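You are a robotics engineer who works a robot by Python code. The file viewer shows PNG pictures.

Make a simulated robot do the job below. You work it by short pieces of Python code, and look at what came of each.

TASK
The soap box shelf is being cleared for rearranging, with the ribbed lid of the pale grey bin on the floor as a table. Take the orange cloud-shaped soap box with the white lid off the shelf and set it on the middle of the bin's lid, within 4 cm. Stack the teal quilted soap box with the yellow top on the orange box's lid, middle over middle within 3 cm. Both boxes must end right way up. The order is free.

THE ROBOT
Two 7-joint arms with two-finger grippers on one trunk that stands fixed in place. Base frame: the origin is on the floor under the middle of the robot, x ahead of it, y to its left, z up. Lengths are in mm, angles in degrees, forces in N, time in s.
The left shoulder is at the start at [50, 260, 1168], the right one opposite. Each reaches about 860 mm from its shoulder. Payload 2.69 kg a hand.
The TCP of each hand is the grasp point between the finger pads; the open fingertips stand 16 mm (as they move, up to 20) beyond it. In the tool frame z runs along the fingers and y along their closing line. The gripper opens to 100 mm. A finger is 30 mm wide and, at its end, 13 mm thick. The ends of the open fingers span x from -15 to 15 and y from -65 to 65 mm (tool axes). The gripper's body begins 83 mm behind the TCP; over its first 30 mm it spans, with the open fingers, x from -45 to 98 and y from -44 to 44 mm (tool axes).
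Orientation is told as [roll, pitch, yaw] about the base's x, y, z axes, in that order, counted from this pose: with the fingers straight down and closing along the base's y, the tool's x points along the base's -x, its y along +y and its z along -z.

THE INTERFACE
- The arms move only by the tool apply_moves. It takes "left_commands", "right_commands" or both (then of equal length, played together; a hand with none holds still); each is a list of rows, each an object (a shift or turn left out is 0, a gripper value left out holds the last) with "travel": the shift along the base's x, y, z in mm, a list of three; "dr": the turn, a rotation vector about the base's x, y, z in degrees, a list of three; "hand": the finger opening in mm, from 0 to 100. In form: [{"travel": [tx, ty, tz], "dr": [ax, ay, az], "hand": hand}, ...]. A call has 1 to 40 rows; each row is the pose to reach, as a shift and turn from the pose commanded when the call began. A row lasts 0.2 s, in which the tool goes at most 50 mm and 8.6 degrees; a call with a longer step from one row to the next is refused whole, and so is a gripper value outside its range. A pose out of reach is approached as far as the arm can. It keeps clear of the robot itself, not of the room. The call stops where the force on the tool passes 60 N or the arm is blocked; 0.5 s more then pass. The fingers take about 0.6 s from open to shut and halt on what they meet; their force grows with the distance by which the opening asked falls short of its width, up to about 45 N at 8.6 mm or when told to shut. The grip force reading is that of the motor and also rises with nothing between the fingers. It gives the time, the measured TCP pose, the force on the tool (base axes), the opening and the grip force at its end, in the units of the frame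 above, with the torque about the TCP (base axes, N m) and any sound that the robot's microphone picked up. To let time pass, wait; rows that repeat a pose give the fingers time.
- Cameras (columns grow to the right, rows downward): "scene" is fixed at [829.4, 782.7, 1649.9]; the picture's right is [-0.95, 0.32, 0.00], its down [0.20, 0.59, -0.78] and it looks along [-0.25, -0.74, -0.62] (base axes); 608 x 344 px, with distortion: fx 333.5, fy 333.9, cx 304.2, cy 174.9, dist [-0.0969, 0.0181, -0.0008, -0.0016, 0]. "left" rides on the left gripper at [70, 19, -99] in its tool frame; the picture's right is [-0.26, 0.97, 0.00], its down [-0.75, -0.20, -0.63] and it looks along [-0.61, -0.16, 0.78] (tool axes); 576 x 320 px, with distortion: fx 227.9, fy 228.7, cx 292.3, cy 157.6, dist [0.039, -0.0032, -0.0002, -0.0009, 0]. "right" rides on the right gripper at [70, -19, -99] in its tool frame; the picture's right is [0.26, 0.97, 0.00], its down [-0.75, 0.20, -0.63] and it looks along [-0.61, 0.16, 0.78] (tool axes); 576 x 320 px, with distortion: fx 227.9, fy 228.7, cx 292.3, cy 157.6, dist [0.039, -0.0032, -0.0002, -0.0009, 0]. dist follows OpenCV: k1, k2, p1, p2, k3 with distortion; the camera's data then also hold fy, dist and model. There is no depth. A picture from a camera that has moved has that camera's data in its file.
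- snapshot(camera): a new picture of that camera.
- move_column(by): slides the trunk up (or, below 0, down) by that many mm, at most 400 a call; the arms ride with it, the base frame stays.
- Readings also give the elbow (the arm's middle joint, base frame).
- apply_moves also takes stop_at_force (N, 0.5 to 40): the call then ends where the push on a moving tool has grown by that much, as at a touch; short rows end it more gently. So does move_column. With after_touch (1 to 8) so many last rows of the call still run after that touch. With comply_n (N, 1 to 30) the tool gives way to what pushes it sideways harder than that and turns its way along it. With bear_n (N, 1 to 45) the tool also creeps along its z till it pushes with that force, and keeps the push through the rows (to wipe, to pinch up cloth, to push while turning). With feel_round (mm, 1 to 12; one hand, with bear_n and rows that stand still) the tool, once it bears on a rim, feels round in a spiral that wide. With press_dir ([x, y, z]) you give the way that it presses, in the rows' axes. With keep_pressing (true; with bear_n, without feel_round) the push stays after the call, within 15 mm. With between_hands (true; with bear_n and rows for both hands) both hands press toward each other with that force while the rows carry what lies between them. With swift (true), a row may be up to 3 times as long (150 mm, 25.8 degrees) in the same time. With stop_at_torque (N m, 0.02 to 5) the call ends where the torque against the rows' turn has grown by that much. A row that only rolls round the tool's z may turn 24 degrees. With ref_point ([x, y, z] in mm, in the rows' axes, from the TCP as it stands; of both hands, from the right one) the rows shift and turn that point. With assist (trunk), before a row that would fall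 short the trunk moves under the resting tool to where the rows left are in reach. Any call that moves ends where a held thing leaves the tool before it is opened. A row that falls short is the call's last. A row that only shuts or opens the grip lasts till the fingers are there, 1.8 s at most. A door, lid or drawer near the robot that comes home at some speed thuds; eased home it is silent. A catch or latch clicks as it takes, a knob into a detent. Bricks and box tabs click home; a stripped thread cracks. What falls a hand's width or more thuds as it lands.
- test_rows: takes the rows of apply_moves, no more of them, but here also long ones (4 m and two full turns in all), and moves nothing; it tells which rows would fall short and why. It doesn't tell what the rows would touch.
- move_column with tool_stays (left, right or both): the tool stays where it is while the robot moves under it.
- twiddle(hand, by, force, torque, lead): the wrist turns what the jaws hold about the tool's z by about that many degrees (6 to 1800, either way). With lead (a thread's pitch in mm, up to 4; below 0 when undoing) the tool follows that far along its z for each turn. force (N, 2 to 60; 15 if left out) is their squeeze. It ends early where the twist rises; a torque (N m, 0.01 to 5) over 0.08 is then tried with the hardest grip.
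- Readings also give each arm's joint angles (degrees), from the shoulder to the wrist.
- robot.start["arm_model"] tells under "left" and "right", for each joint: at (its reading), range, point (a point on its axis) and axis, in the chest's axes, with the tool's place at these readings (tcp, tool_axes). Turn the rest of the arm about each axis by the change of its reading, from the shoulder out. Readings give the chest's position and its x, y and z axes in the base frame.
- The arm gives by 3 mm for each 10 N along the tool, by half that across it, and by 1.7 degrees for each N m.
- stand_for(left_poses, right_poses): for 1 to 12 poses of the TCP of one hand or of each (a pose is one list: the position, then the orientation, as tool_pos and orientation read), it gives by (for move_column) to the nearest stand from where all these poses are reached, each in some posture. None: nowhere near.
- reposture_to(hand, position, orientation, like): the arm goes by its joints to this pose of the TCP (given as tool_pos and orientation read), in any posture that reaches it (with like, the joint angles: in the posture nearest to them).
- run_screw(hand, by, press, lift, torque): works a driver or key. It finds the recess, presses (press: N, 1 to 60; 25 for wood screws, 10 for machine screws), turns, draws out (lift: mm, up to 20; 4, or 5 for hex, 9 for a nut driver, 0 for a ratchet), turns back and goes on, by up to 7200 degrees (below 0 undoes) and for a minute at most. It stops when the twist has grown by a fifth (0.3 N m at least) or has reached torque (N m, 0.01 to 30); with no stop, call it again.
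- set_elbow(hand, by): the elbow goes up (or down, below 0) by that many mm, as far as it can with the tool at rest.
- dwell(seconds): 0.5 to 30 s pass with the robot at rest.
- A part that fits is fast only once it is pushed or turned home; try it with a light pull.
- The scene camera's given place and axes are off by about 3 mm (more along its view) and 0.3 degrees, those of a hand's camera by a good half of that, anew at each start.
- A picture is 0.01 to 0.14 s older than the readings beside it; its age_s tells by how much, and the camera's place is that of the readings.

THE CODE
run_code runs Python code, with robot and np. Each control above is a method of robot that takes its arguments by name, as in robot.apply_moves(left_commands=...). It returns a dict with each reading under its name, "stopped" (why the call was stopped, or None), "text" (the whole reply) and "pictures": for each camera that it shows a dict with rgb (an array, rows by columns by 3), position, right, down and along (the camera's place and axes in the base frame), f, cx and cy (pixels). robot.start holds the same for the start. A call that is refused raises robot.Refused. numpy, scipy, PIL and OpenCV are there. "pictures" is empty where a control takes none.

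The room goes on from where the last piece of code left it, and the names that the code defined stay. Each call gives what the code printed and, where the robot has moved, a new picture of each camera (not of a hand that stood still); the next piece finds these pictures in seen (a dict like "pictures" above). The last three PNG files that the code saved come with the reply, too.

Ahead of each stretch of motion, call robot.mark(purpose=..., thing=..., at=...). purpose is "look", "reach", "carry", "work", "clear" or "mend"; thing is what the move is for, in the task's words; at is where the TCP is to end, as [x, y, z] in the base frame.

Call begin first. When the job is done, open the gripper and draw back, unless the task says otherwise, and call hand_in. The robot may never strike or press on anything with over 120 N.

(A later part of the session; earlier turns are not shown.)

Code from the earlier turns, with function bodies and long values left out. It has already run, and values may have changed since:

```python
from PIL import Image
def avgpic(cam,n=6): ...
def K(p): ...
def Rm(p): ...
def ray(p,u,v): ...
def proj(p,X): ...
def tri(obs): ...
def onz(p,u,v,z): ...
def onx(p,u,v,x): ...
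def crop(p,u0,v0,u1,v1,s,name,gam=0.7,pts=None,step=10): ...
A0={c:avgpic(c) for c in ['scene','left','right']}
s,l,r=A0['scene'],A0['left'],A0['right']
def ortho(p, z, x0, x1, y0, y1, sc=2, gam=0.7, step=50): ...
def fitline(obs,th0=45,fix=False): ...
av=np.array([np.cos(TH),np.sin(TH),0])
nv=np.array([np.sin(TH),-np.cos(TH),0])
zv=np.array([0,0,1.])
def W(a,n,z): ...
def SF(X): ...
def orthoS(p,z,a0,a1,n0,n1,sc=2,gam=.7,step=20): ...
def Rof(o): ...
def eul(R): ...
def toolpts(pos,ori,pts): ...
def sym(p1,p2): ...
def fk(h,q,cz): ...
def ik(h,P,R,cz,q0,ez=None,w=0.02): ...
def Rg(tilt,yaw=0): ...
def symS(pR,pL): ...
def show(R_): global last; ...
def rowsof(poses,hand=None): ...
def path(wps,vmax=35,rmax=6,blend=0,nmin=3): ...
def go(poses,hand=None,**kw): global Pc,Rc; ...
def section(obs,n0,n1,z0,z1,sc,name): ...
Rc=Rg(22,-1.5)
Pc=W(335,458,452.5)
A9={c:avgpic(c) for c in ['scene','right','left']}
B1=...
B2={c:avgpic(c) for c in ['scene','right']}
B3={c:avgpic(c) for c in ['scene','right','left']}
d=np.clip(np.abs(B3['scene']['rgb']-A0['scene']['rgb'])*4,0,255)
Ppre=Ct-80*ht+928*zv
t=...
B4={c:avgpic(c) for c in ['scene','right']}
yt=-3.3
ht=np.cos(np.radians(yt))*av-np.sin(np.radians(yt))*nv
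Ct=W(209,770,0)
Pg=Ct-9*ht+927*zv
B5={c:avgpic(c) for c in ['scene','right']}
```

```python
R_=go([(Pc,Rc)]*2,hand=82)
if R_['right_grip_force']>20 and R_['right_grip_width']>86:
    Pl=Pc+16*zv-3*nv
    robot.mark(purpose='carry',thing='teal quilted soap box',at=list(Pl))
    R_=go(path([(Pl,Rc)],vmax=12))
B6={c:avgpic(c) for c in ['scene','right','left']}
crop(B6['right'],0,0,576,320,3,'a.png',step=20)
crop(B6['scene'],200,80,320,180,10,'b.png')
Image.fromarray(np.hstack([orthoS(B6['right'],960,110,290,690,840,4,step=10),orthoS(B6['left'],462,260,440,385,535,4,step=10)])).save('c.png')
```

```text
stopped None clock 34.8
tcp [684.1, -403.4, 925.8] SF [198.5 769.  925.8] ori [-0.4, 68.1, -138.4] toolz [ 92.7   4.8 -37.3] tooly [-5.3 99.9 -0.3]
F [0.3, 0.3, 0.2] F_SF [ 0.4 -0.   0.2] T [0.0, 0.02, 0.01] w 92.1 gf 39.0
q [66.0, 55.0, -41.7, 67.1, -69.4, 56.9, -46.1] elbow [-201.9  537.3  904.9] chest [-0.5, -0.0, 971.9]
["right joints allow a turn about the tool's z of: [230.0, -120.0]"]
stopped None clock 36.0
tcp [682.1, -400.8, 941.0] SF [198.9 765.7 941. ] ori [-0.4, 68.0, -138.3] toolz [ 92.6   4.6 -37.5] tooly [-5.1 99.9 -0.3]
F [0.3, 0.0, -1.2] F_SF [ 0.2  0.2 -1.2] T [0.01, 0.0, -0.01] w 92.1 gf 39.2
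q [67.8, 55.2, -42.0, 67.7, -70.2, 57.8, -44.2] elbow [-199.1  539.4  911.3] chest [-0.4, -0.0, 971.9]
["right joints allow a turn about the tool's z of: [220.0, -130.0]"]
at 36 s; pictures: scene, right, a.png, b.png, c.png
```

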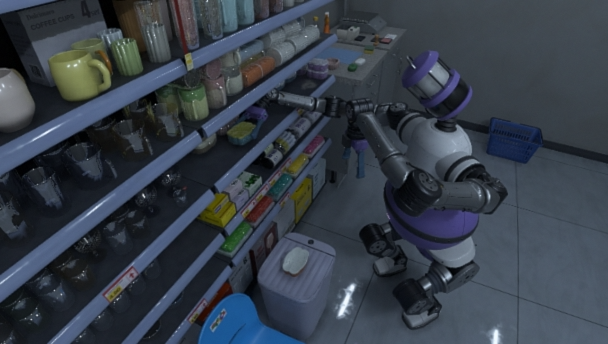

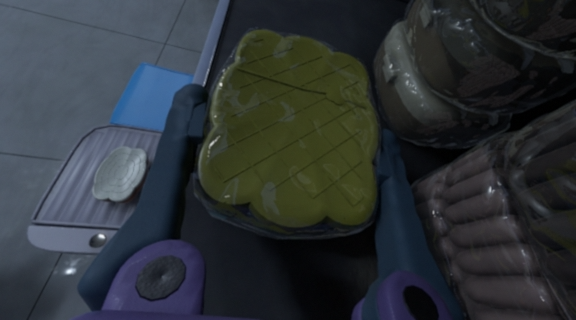

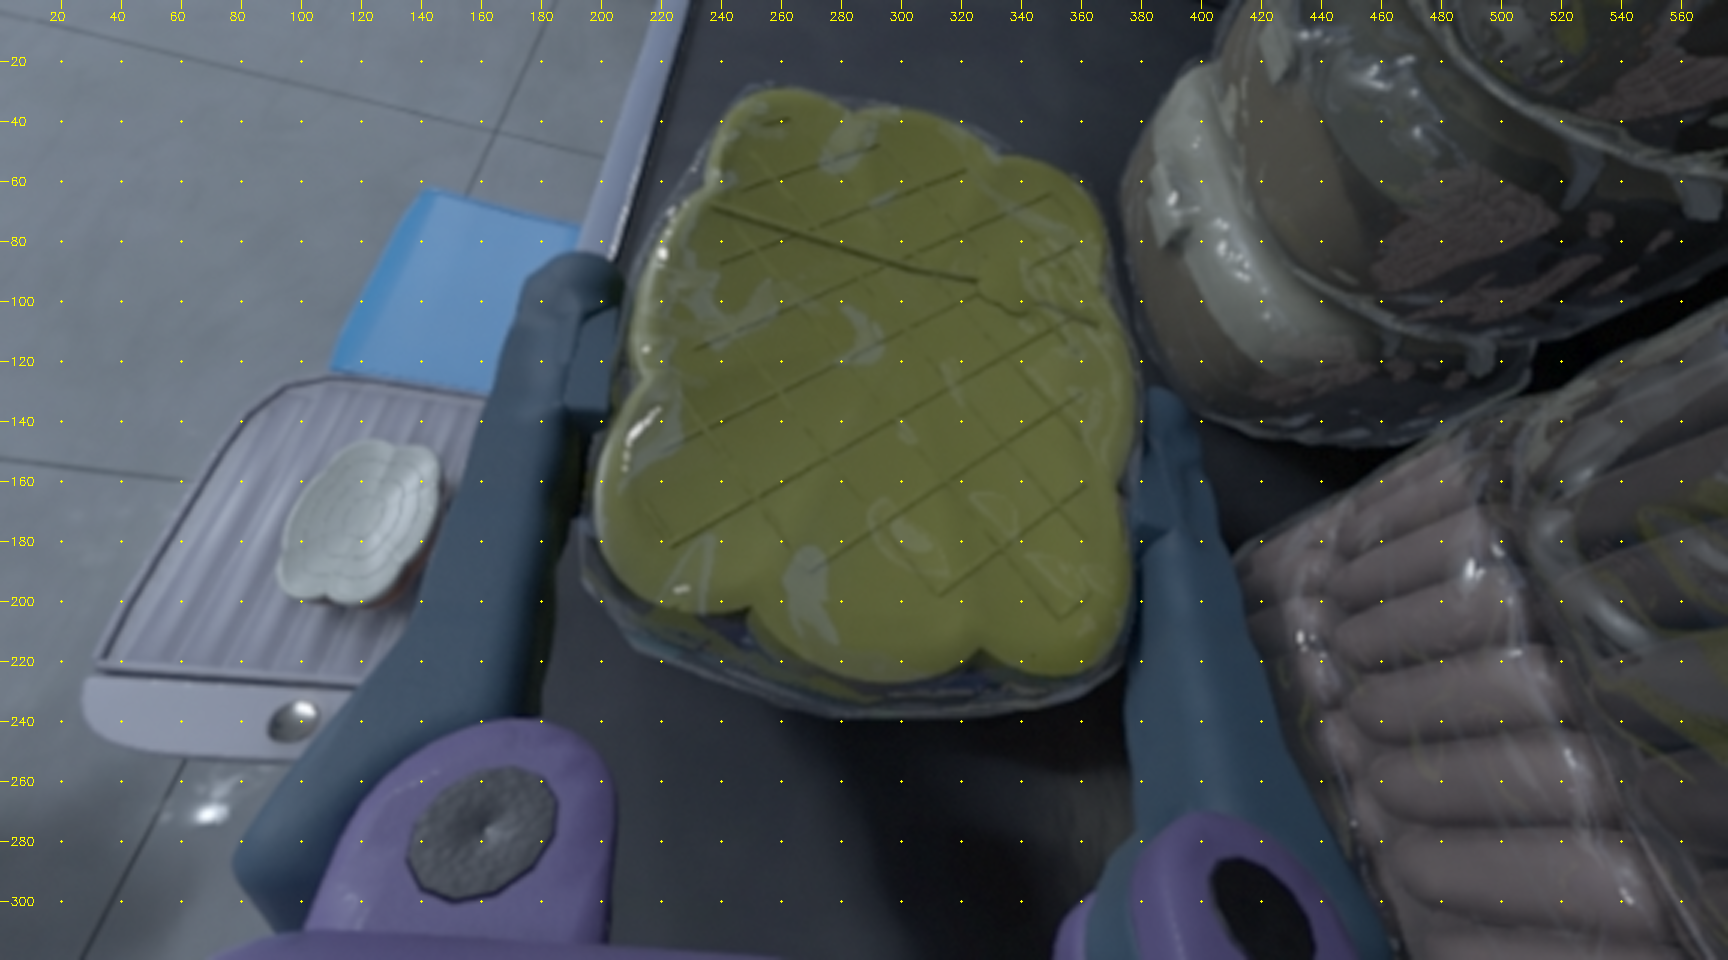

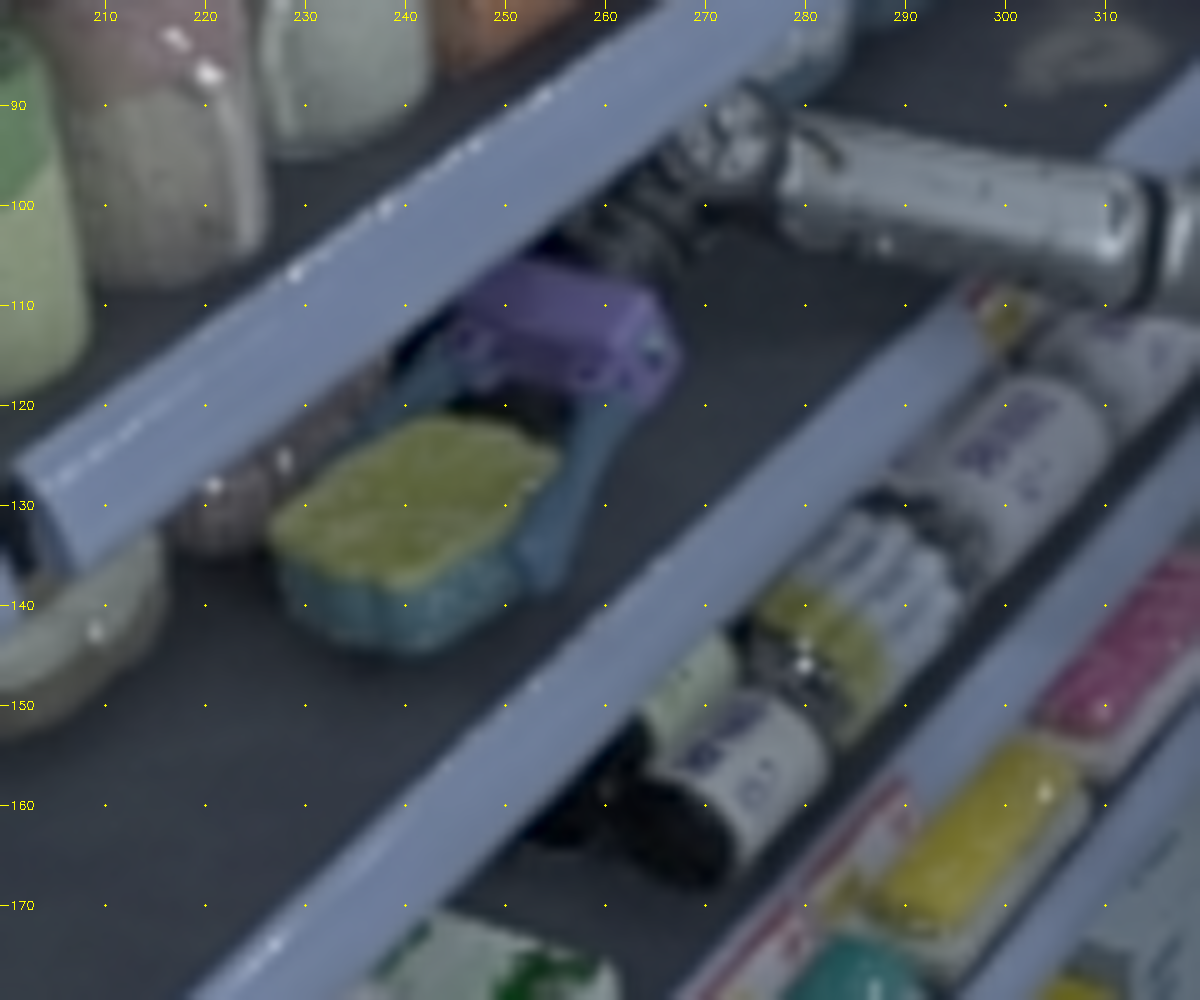

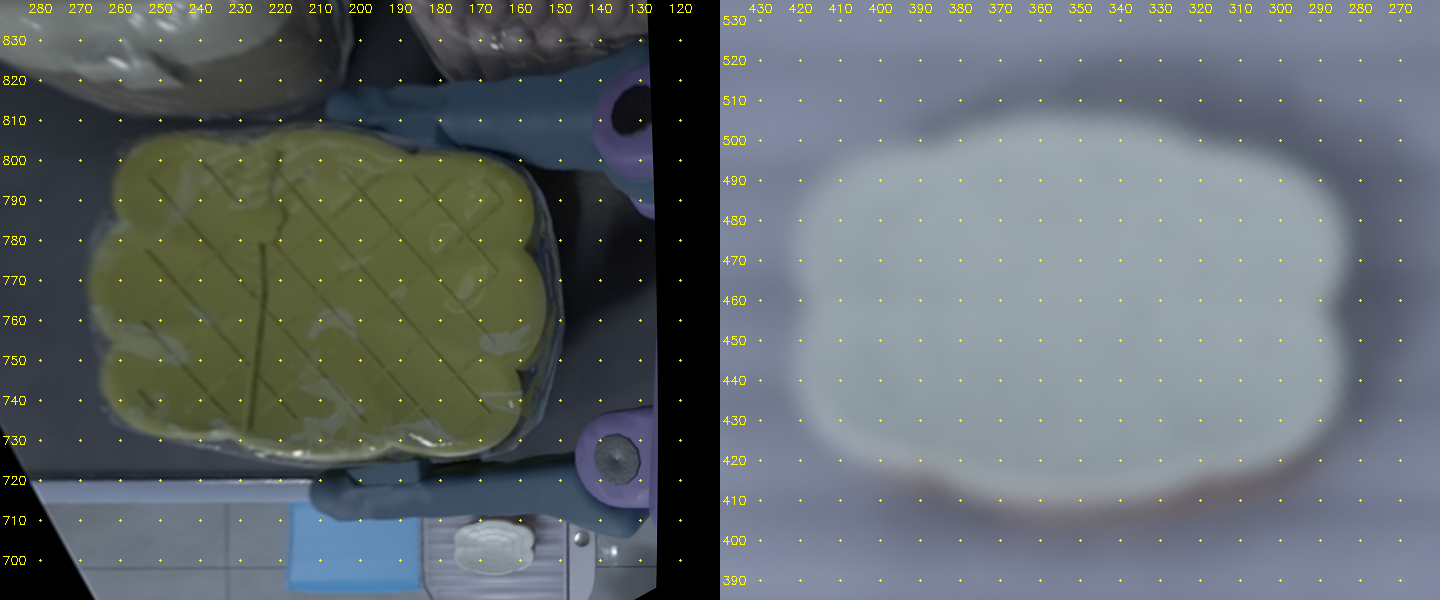

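```python
Pab=W(342,458.5,520)
ps=path([(W(200,590,943),Rg(22,yt)),(W(335,462,600),Rg(22,0)),(Pab,Rg(22,0))],vmax=34,blend=[30,40])
t=robot.test_rows(right_commands=rowsof(ps+[(W(342,458.5,488),Rg(22,0))]))['text'];print(len(ps),t)
if 'every row is in reach' in t:
    robot.mark(purpose='carry',thing='teal quilted soap box',at=list(W(342,458.5,494)))
    R_=go(ps)
    B7={c:avgpic(c) for c in ['scene','right','left']}
    crop(B7['right'],0,0,576,320,3,'a.png',step=20)
    Image.fromarray(np.vstack([np.hstack([orthoS(B7[c],z,230,480,350,570,2.5) for c in B7]) for z in(538,462)])).save('b.png')
```

```text
22 every row is in reach
stopped None clock 40.9
tcp [566.0, -82.0, 519.8] SF [342.2 458.2 519.8] ori [0.0, 68.3, -134.9] toolz [ 92.9  -0.2 -37. ] tooly [  0.2 100.    0. ]
F [-0.3, 0.3, -0.4] F_SF [-0.  -0.4 -0.4] T [0.03, 0.0, 0.01] w 92.1 gf 38.1
q [33.4, 30.7, -70.0, 75.5, -134.6, -0.9, 0.6] elbow [-137.1  445.3  734.1] chest [-0.0, -0.1, 971.4]
["right joints allow a turn about the tool's z of: [360.0, -200.0]"]
at 41 s; pictures: scene, right, a.png, b.png
```

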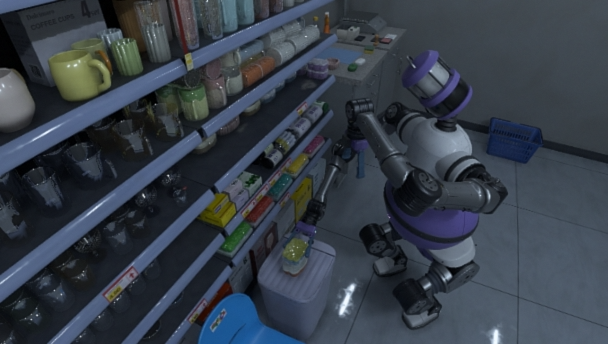

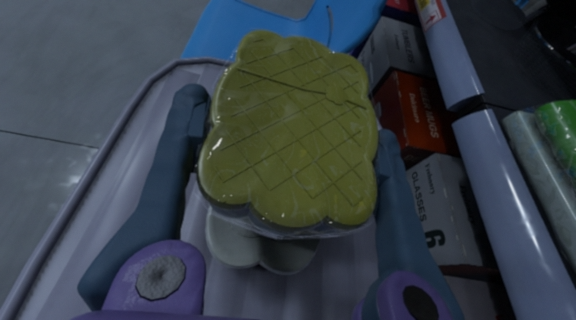

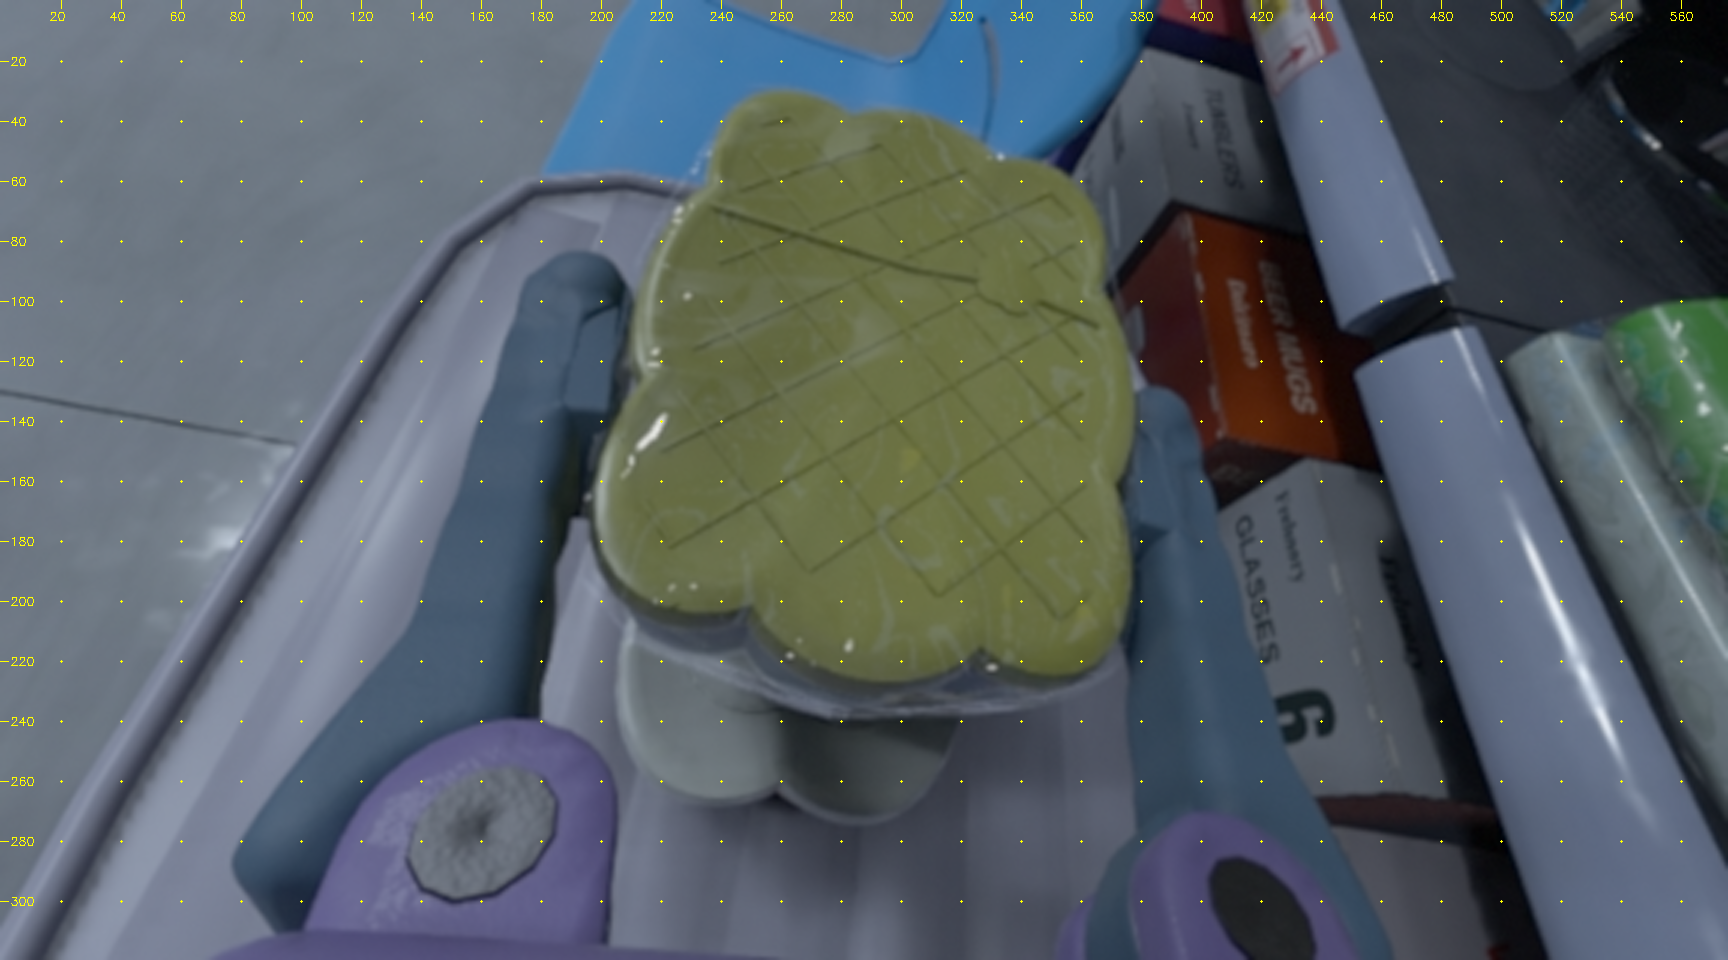

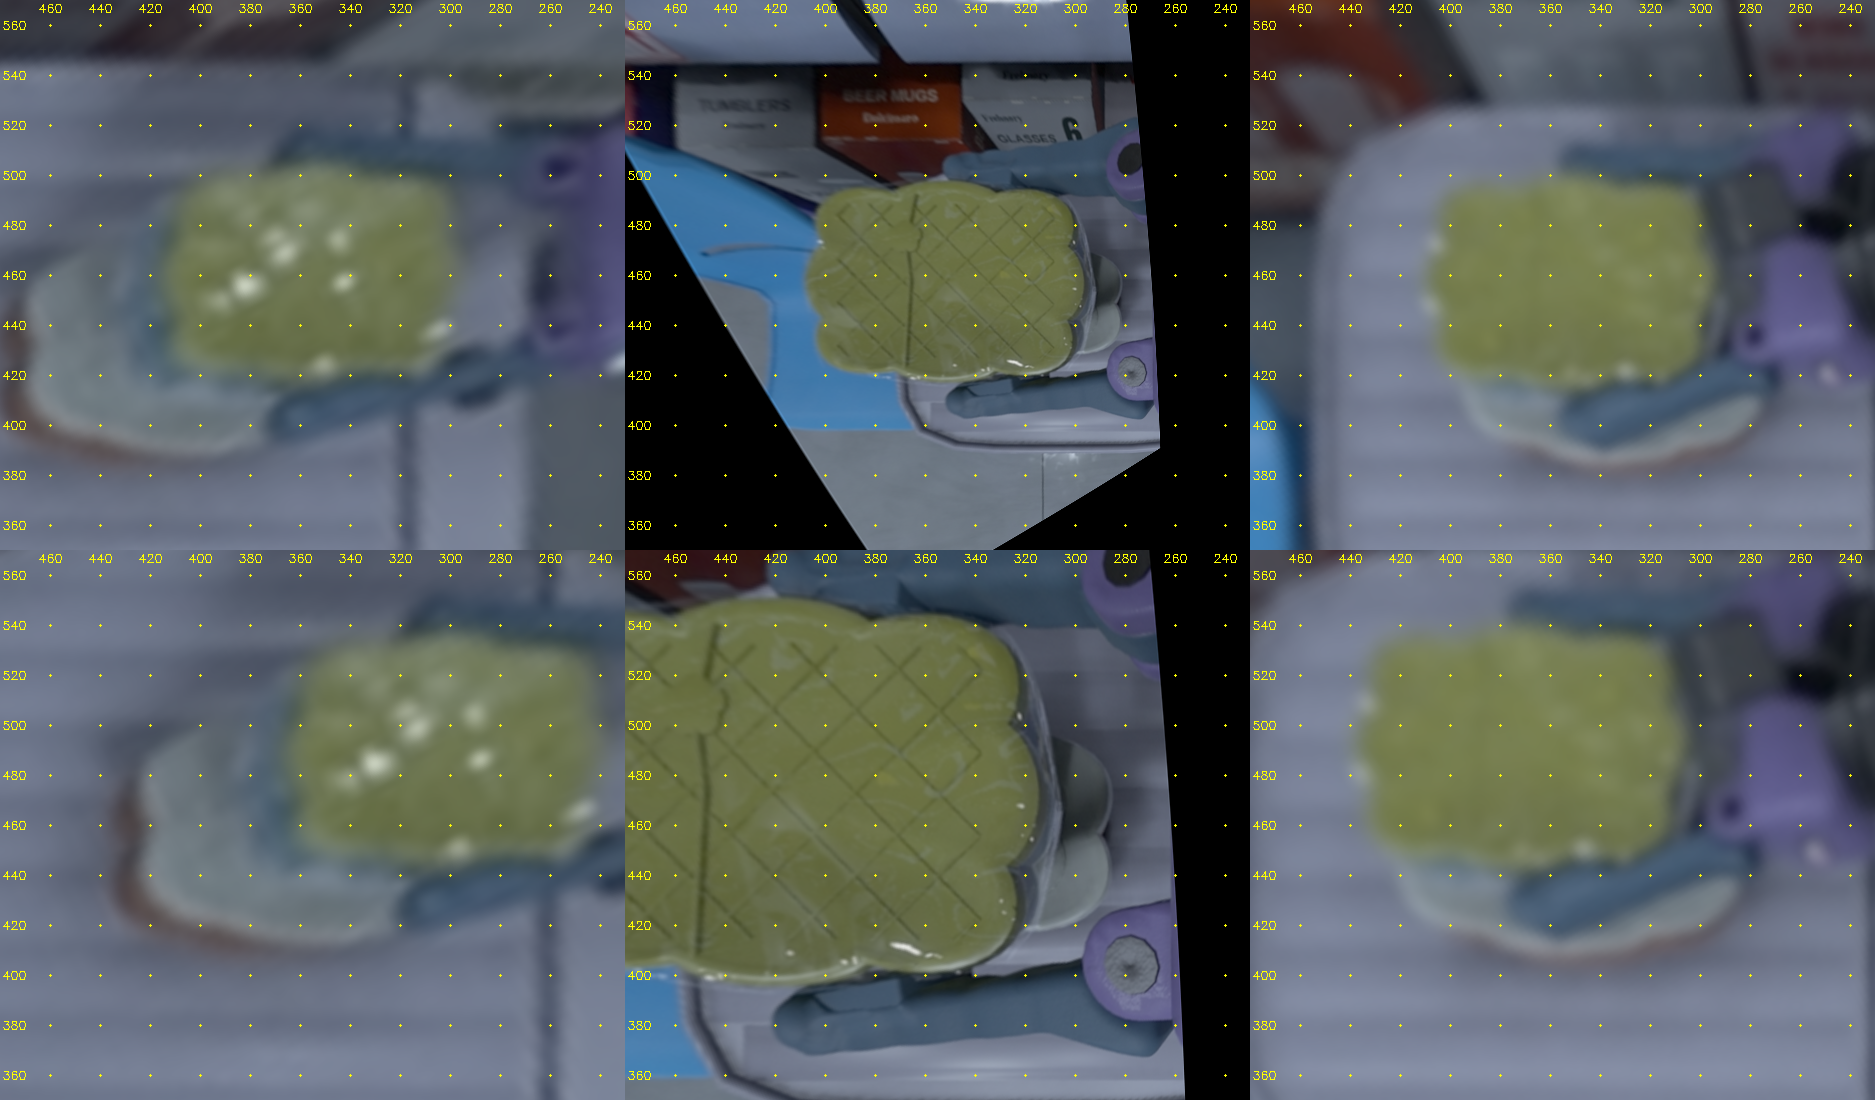

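```python
dz=[4,9,14,18]+list(np.arange(20,38,2.0))
R_=go([(Pc-d*zv,Rc) for d in dz],stop_at_force=3)
B8={c:avgpic(c) for c in ['scene','right','left']}
crop(B8['right'],0,0,576,320,3,'a.png',step=20)
crop(B8['scene'],250,200,350,320,9,'b.png',step=20)
```

```text
stopped stopped in row 11 (right hand): the force on the tool changed by as much as was asked; the commanded pose now lies on the row's line, as far along as the tool got clock 43.6
tcp [566.0, -82.2, 491.3] SF [342.1 458.3 491.3] ori [0.0, 68.3, -135.0] toolz [ 92.9  -0.  -37. ] tooly [  0. 100.   0.]
F [0.1, 0.6, 0.0] F_SF [ 0.5 -0.4  0. ] T [0.05, 0.01, 0.02] w 92.1 gf 38.1
q [35.1, 28.6, -75.3, 69.0, -133.6, -6.5, 1.8] elbow [-120.6  443.6  730.3] chest [-0.0, -0.1, 971.4]
["right joints allow a turn about the tool's z of: [190.0, -200.0]", "stopped in row 11 (right hand): the force on the tool changed by as much as was asked; the commanded pose now lies on the row's line, as far along as the tool got"]
at 44 s; pictures: scene, right, a.png, b.png
```

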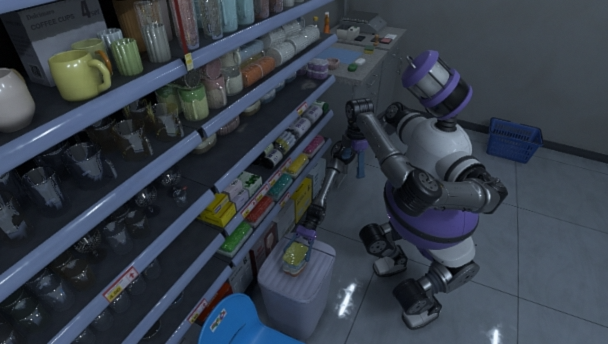

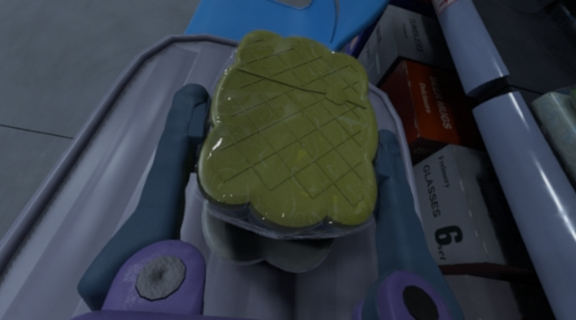

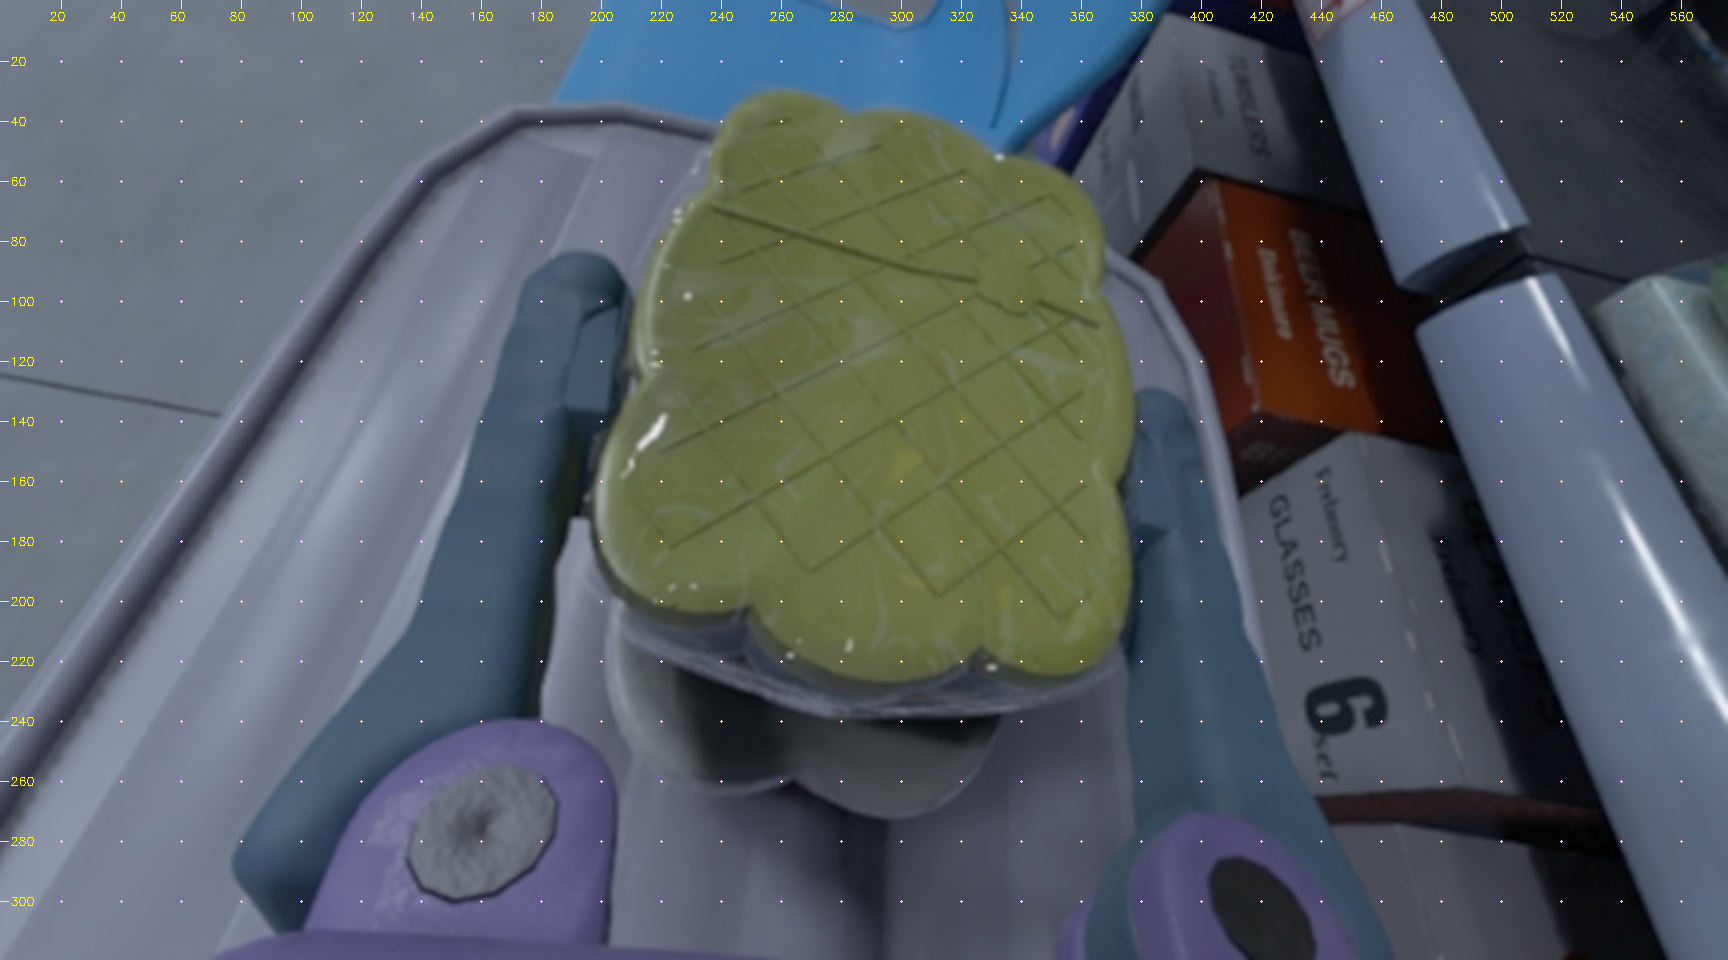

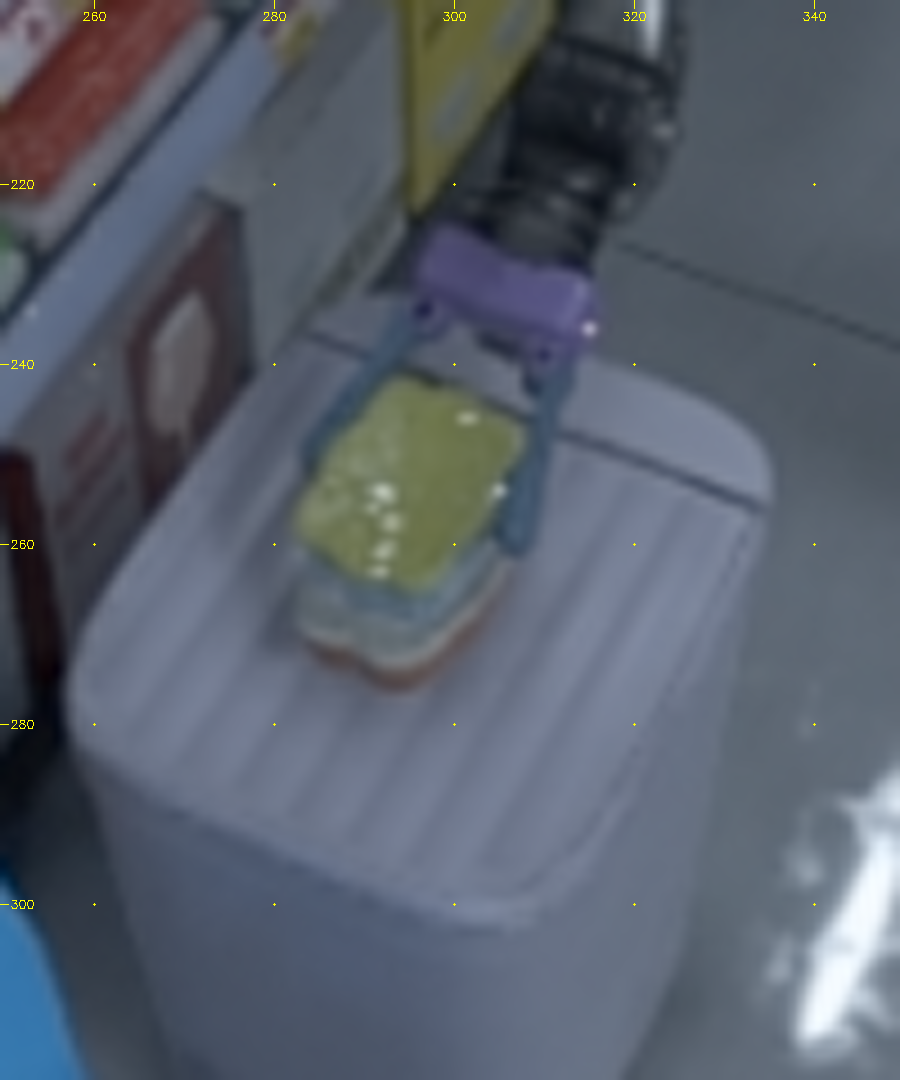

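```python
Rc=Rg(22,0);Pc=W(342,458.5,491.5)
Pb=Pc-85*Rc[:,2];Pe=W(195,458.5,590)
robot.mark(purpose='clear',thing='teal quilted soap box',at=list(Pe))
ps=[(Pc-0.7*zv,Rc)]*3+path([(Pb,Rc),(Pe,Rc)],vmax=24,blend=20)
R_=go(ps,hand=100)
B9={c:avgpic(c) for c in ['scene','right','left']}
Image.fromarray(np.vstack([np.hstack([orthoS(B9[c],z,160,560,300,620,1.5) for c in B9]) for z in(509,461,421)])).save('a.png')
crop(B9['right'],0,0,576,320,3,'b.png',step=20)
d=np.clip(np.abs(B9['scene']['rgb']-A0['scene']['rgb'])*3,0,255)
Image.fromarray(np.vstack([A0['scene']['rgb'],B9['scene']['rgb'],d]).astype(np.uint8)[:,120:440]).resize((640,2064),Image.LANCZOS).save('c.png')
```

```text
stopped None clock 46.9
tcp [462.3, -185.1, 590.5] SF [196.  457.8 590.5] ori [-0.1, 68.2, -135.1] toolz [ 92.8  -0.  -37.1] tooly [ -0.  100.   -0.1]
F [0.2, -0.8, 0.5] F_SF [-0.4  0.7  0.5] T [-0.01, 0.0, 0.02] w 100.1 gf 0.0
q [12.0, 55.2, -51.2, 107.4, -132.2, 4.1, -3.5] elbow [-293.8  441.   778.2] chest [-0.0, -0.1, 971.4]
["right joints allow a turn about the tool's z of: [240.0, -200.0]"]
at 47 s; pictures: scene, right, a.png, b.png
```

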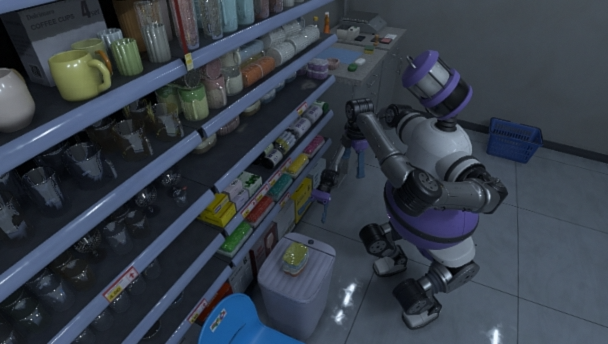

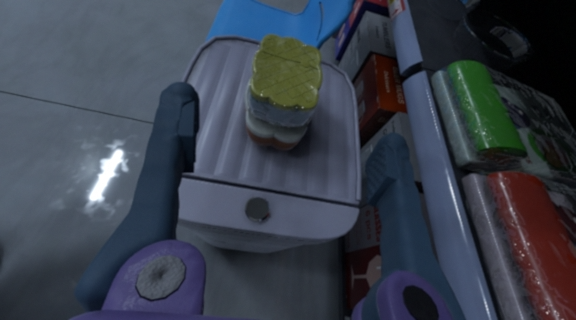

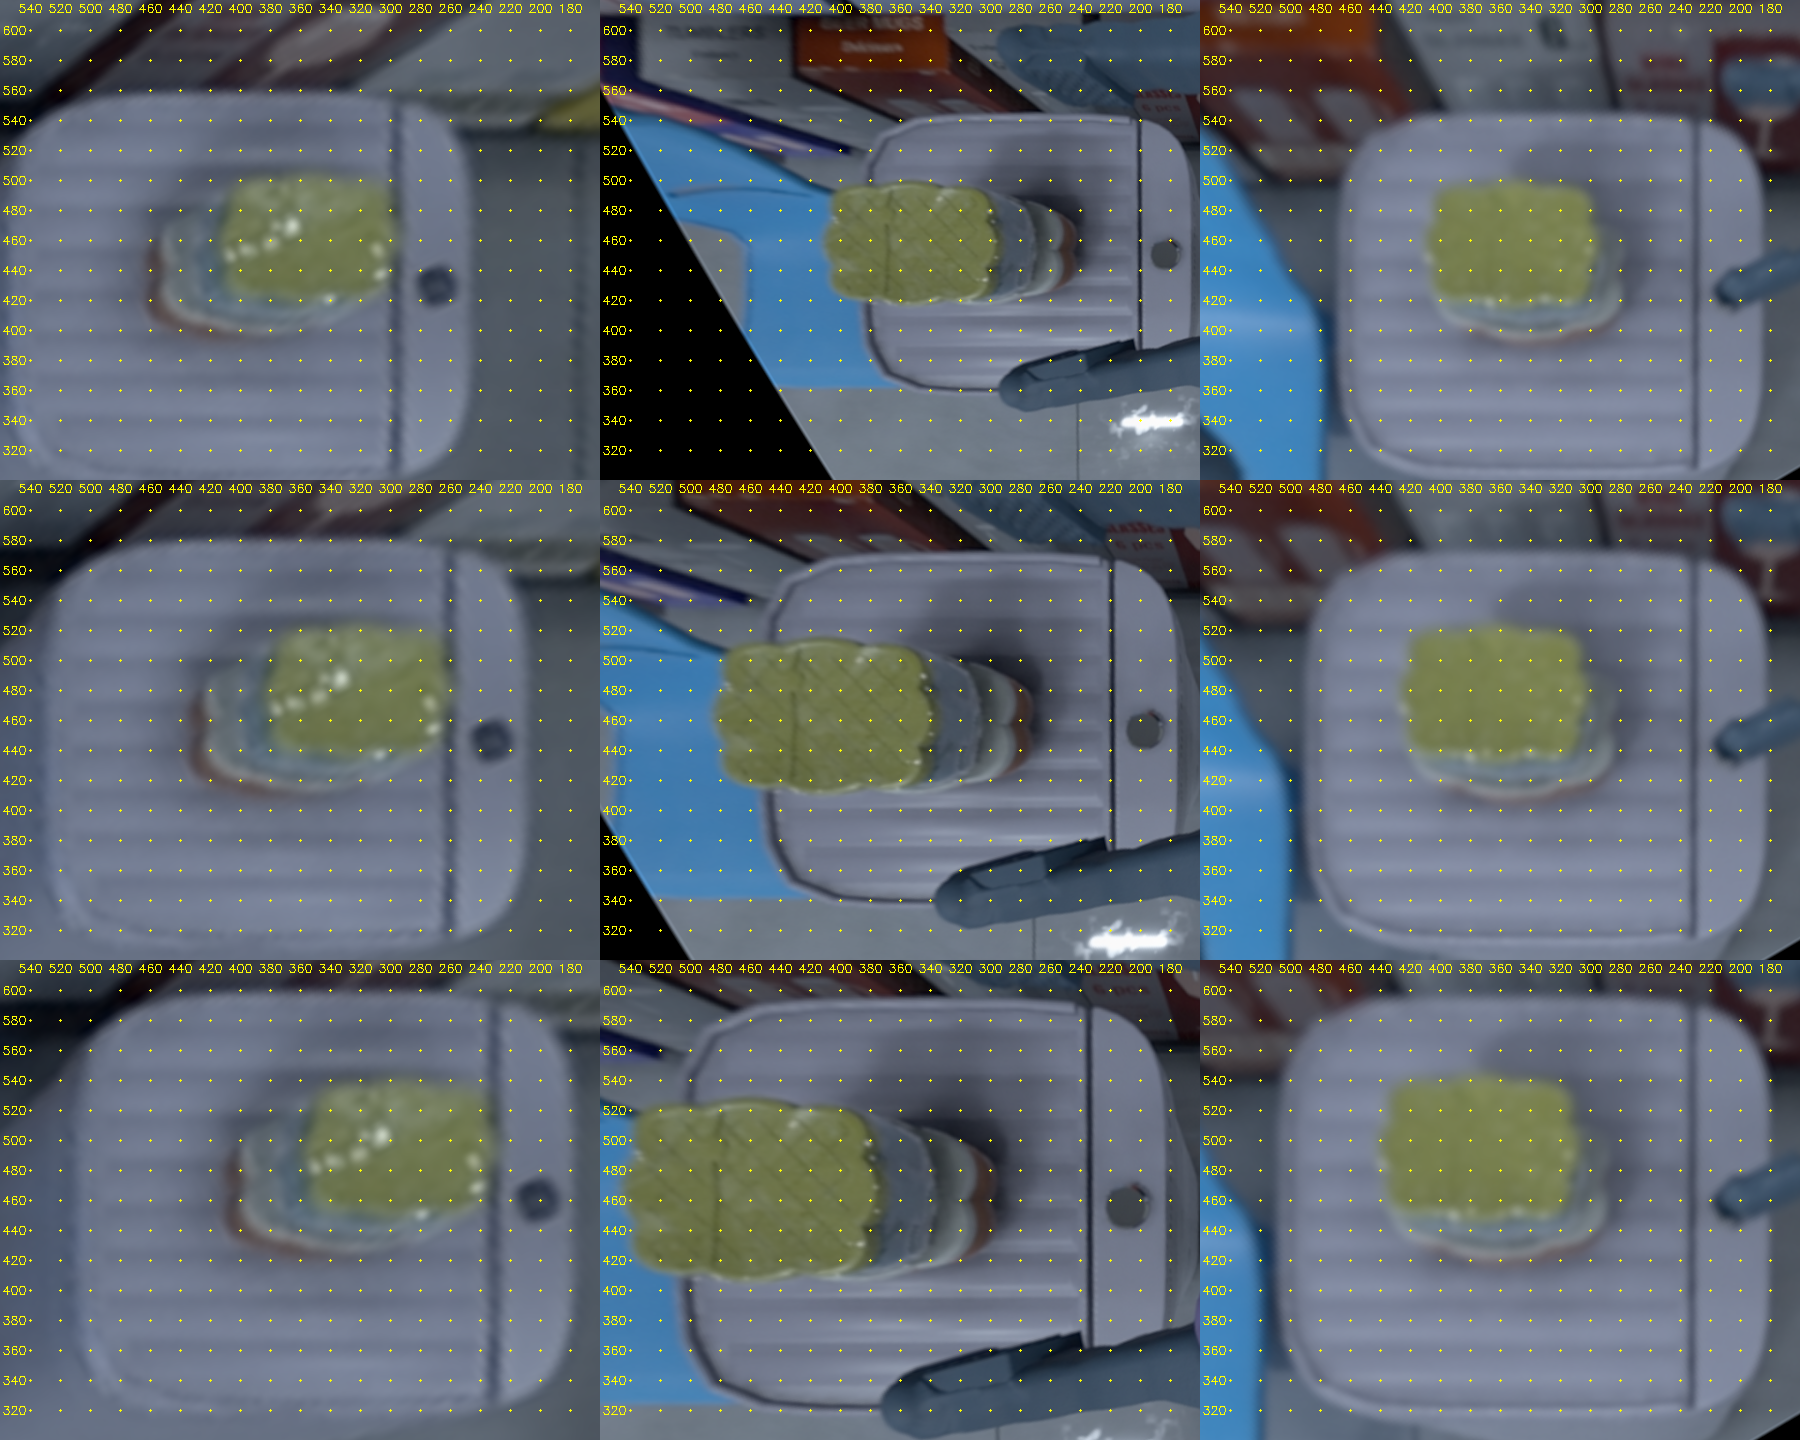

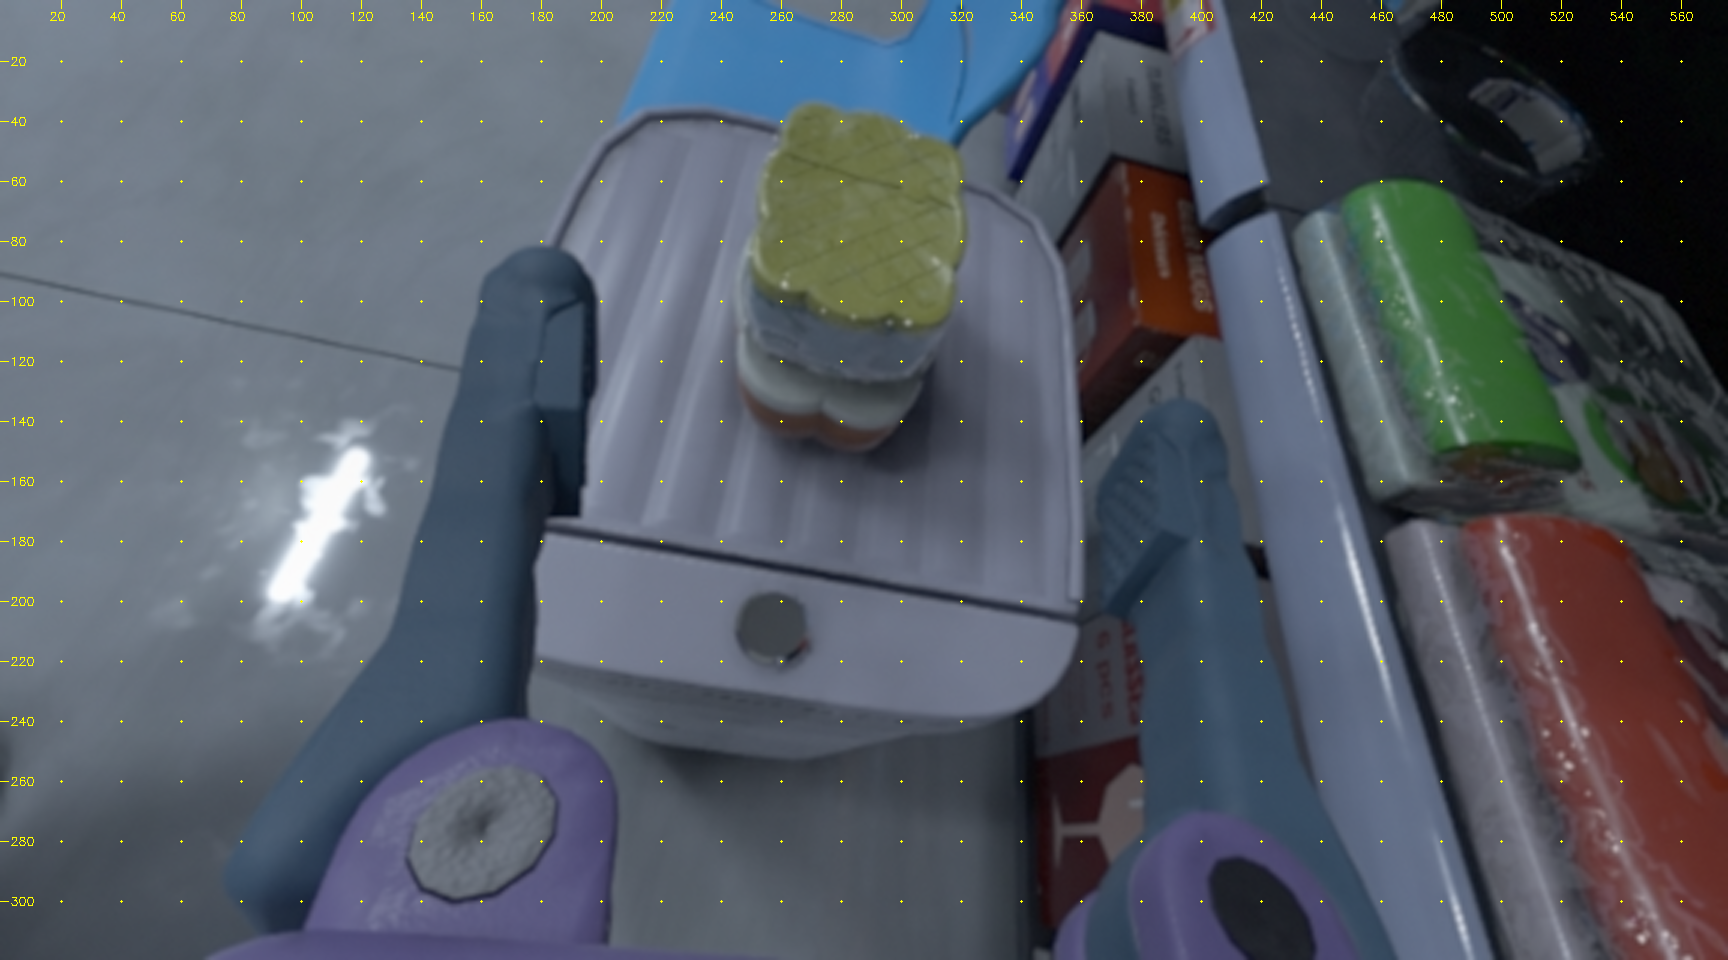

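```python
E=avgpic('scene')
print(np.abs(E['rgb']-B9['scene']['rgb']).max())
d=np.clip(np.abs(E['rgb']-A0['scene']['rgb'])*3,0,255)
Image.fromarray(np.hstack([x[:,150:370] for x in(A0['scene']['rgb'],E['rgb'],d)]).astype(np.uint8)).resize((1848,963),Image.LANCZOS).save('d.png')
```

```text
2.0
at 47 s; pictures: d.png
```

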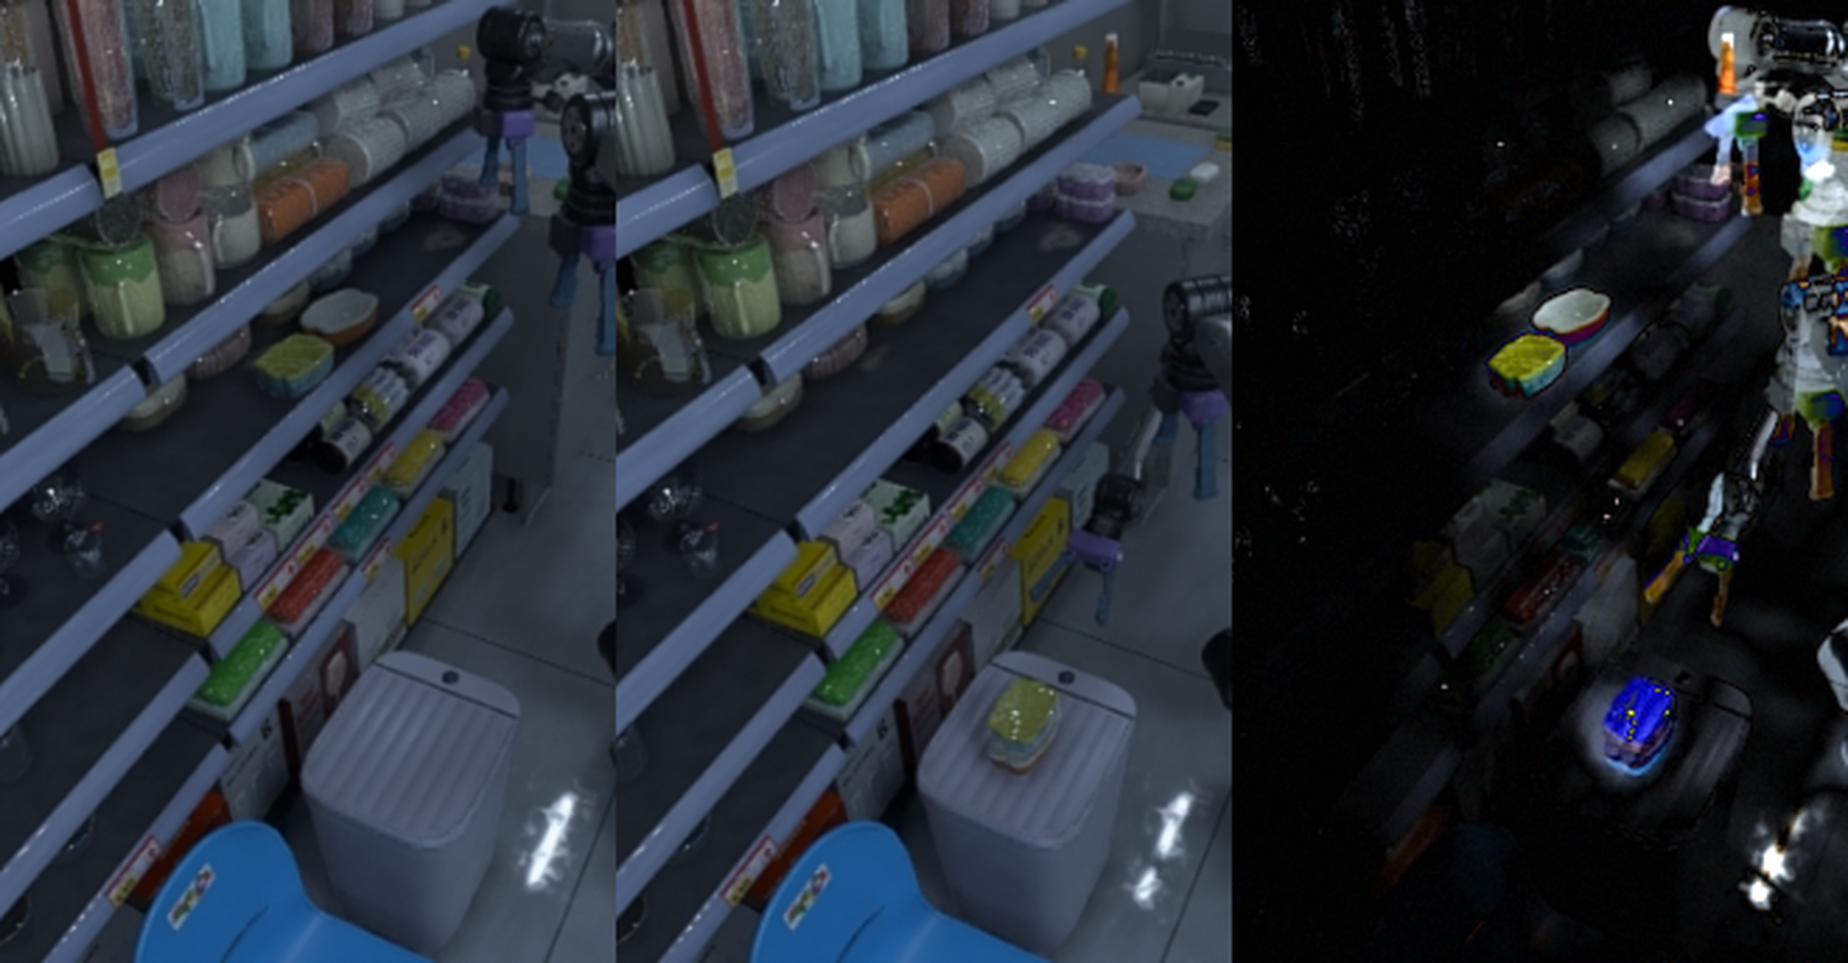

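Request:
hand_in()

```text
Handed in.
```

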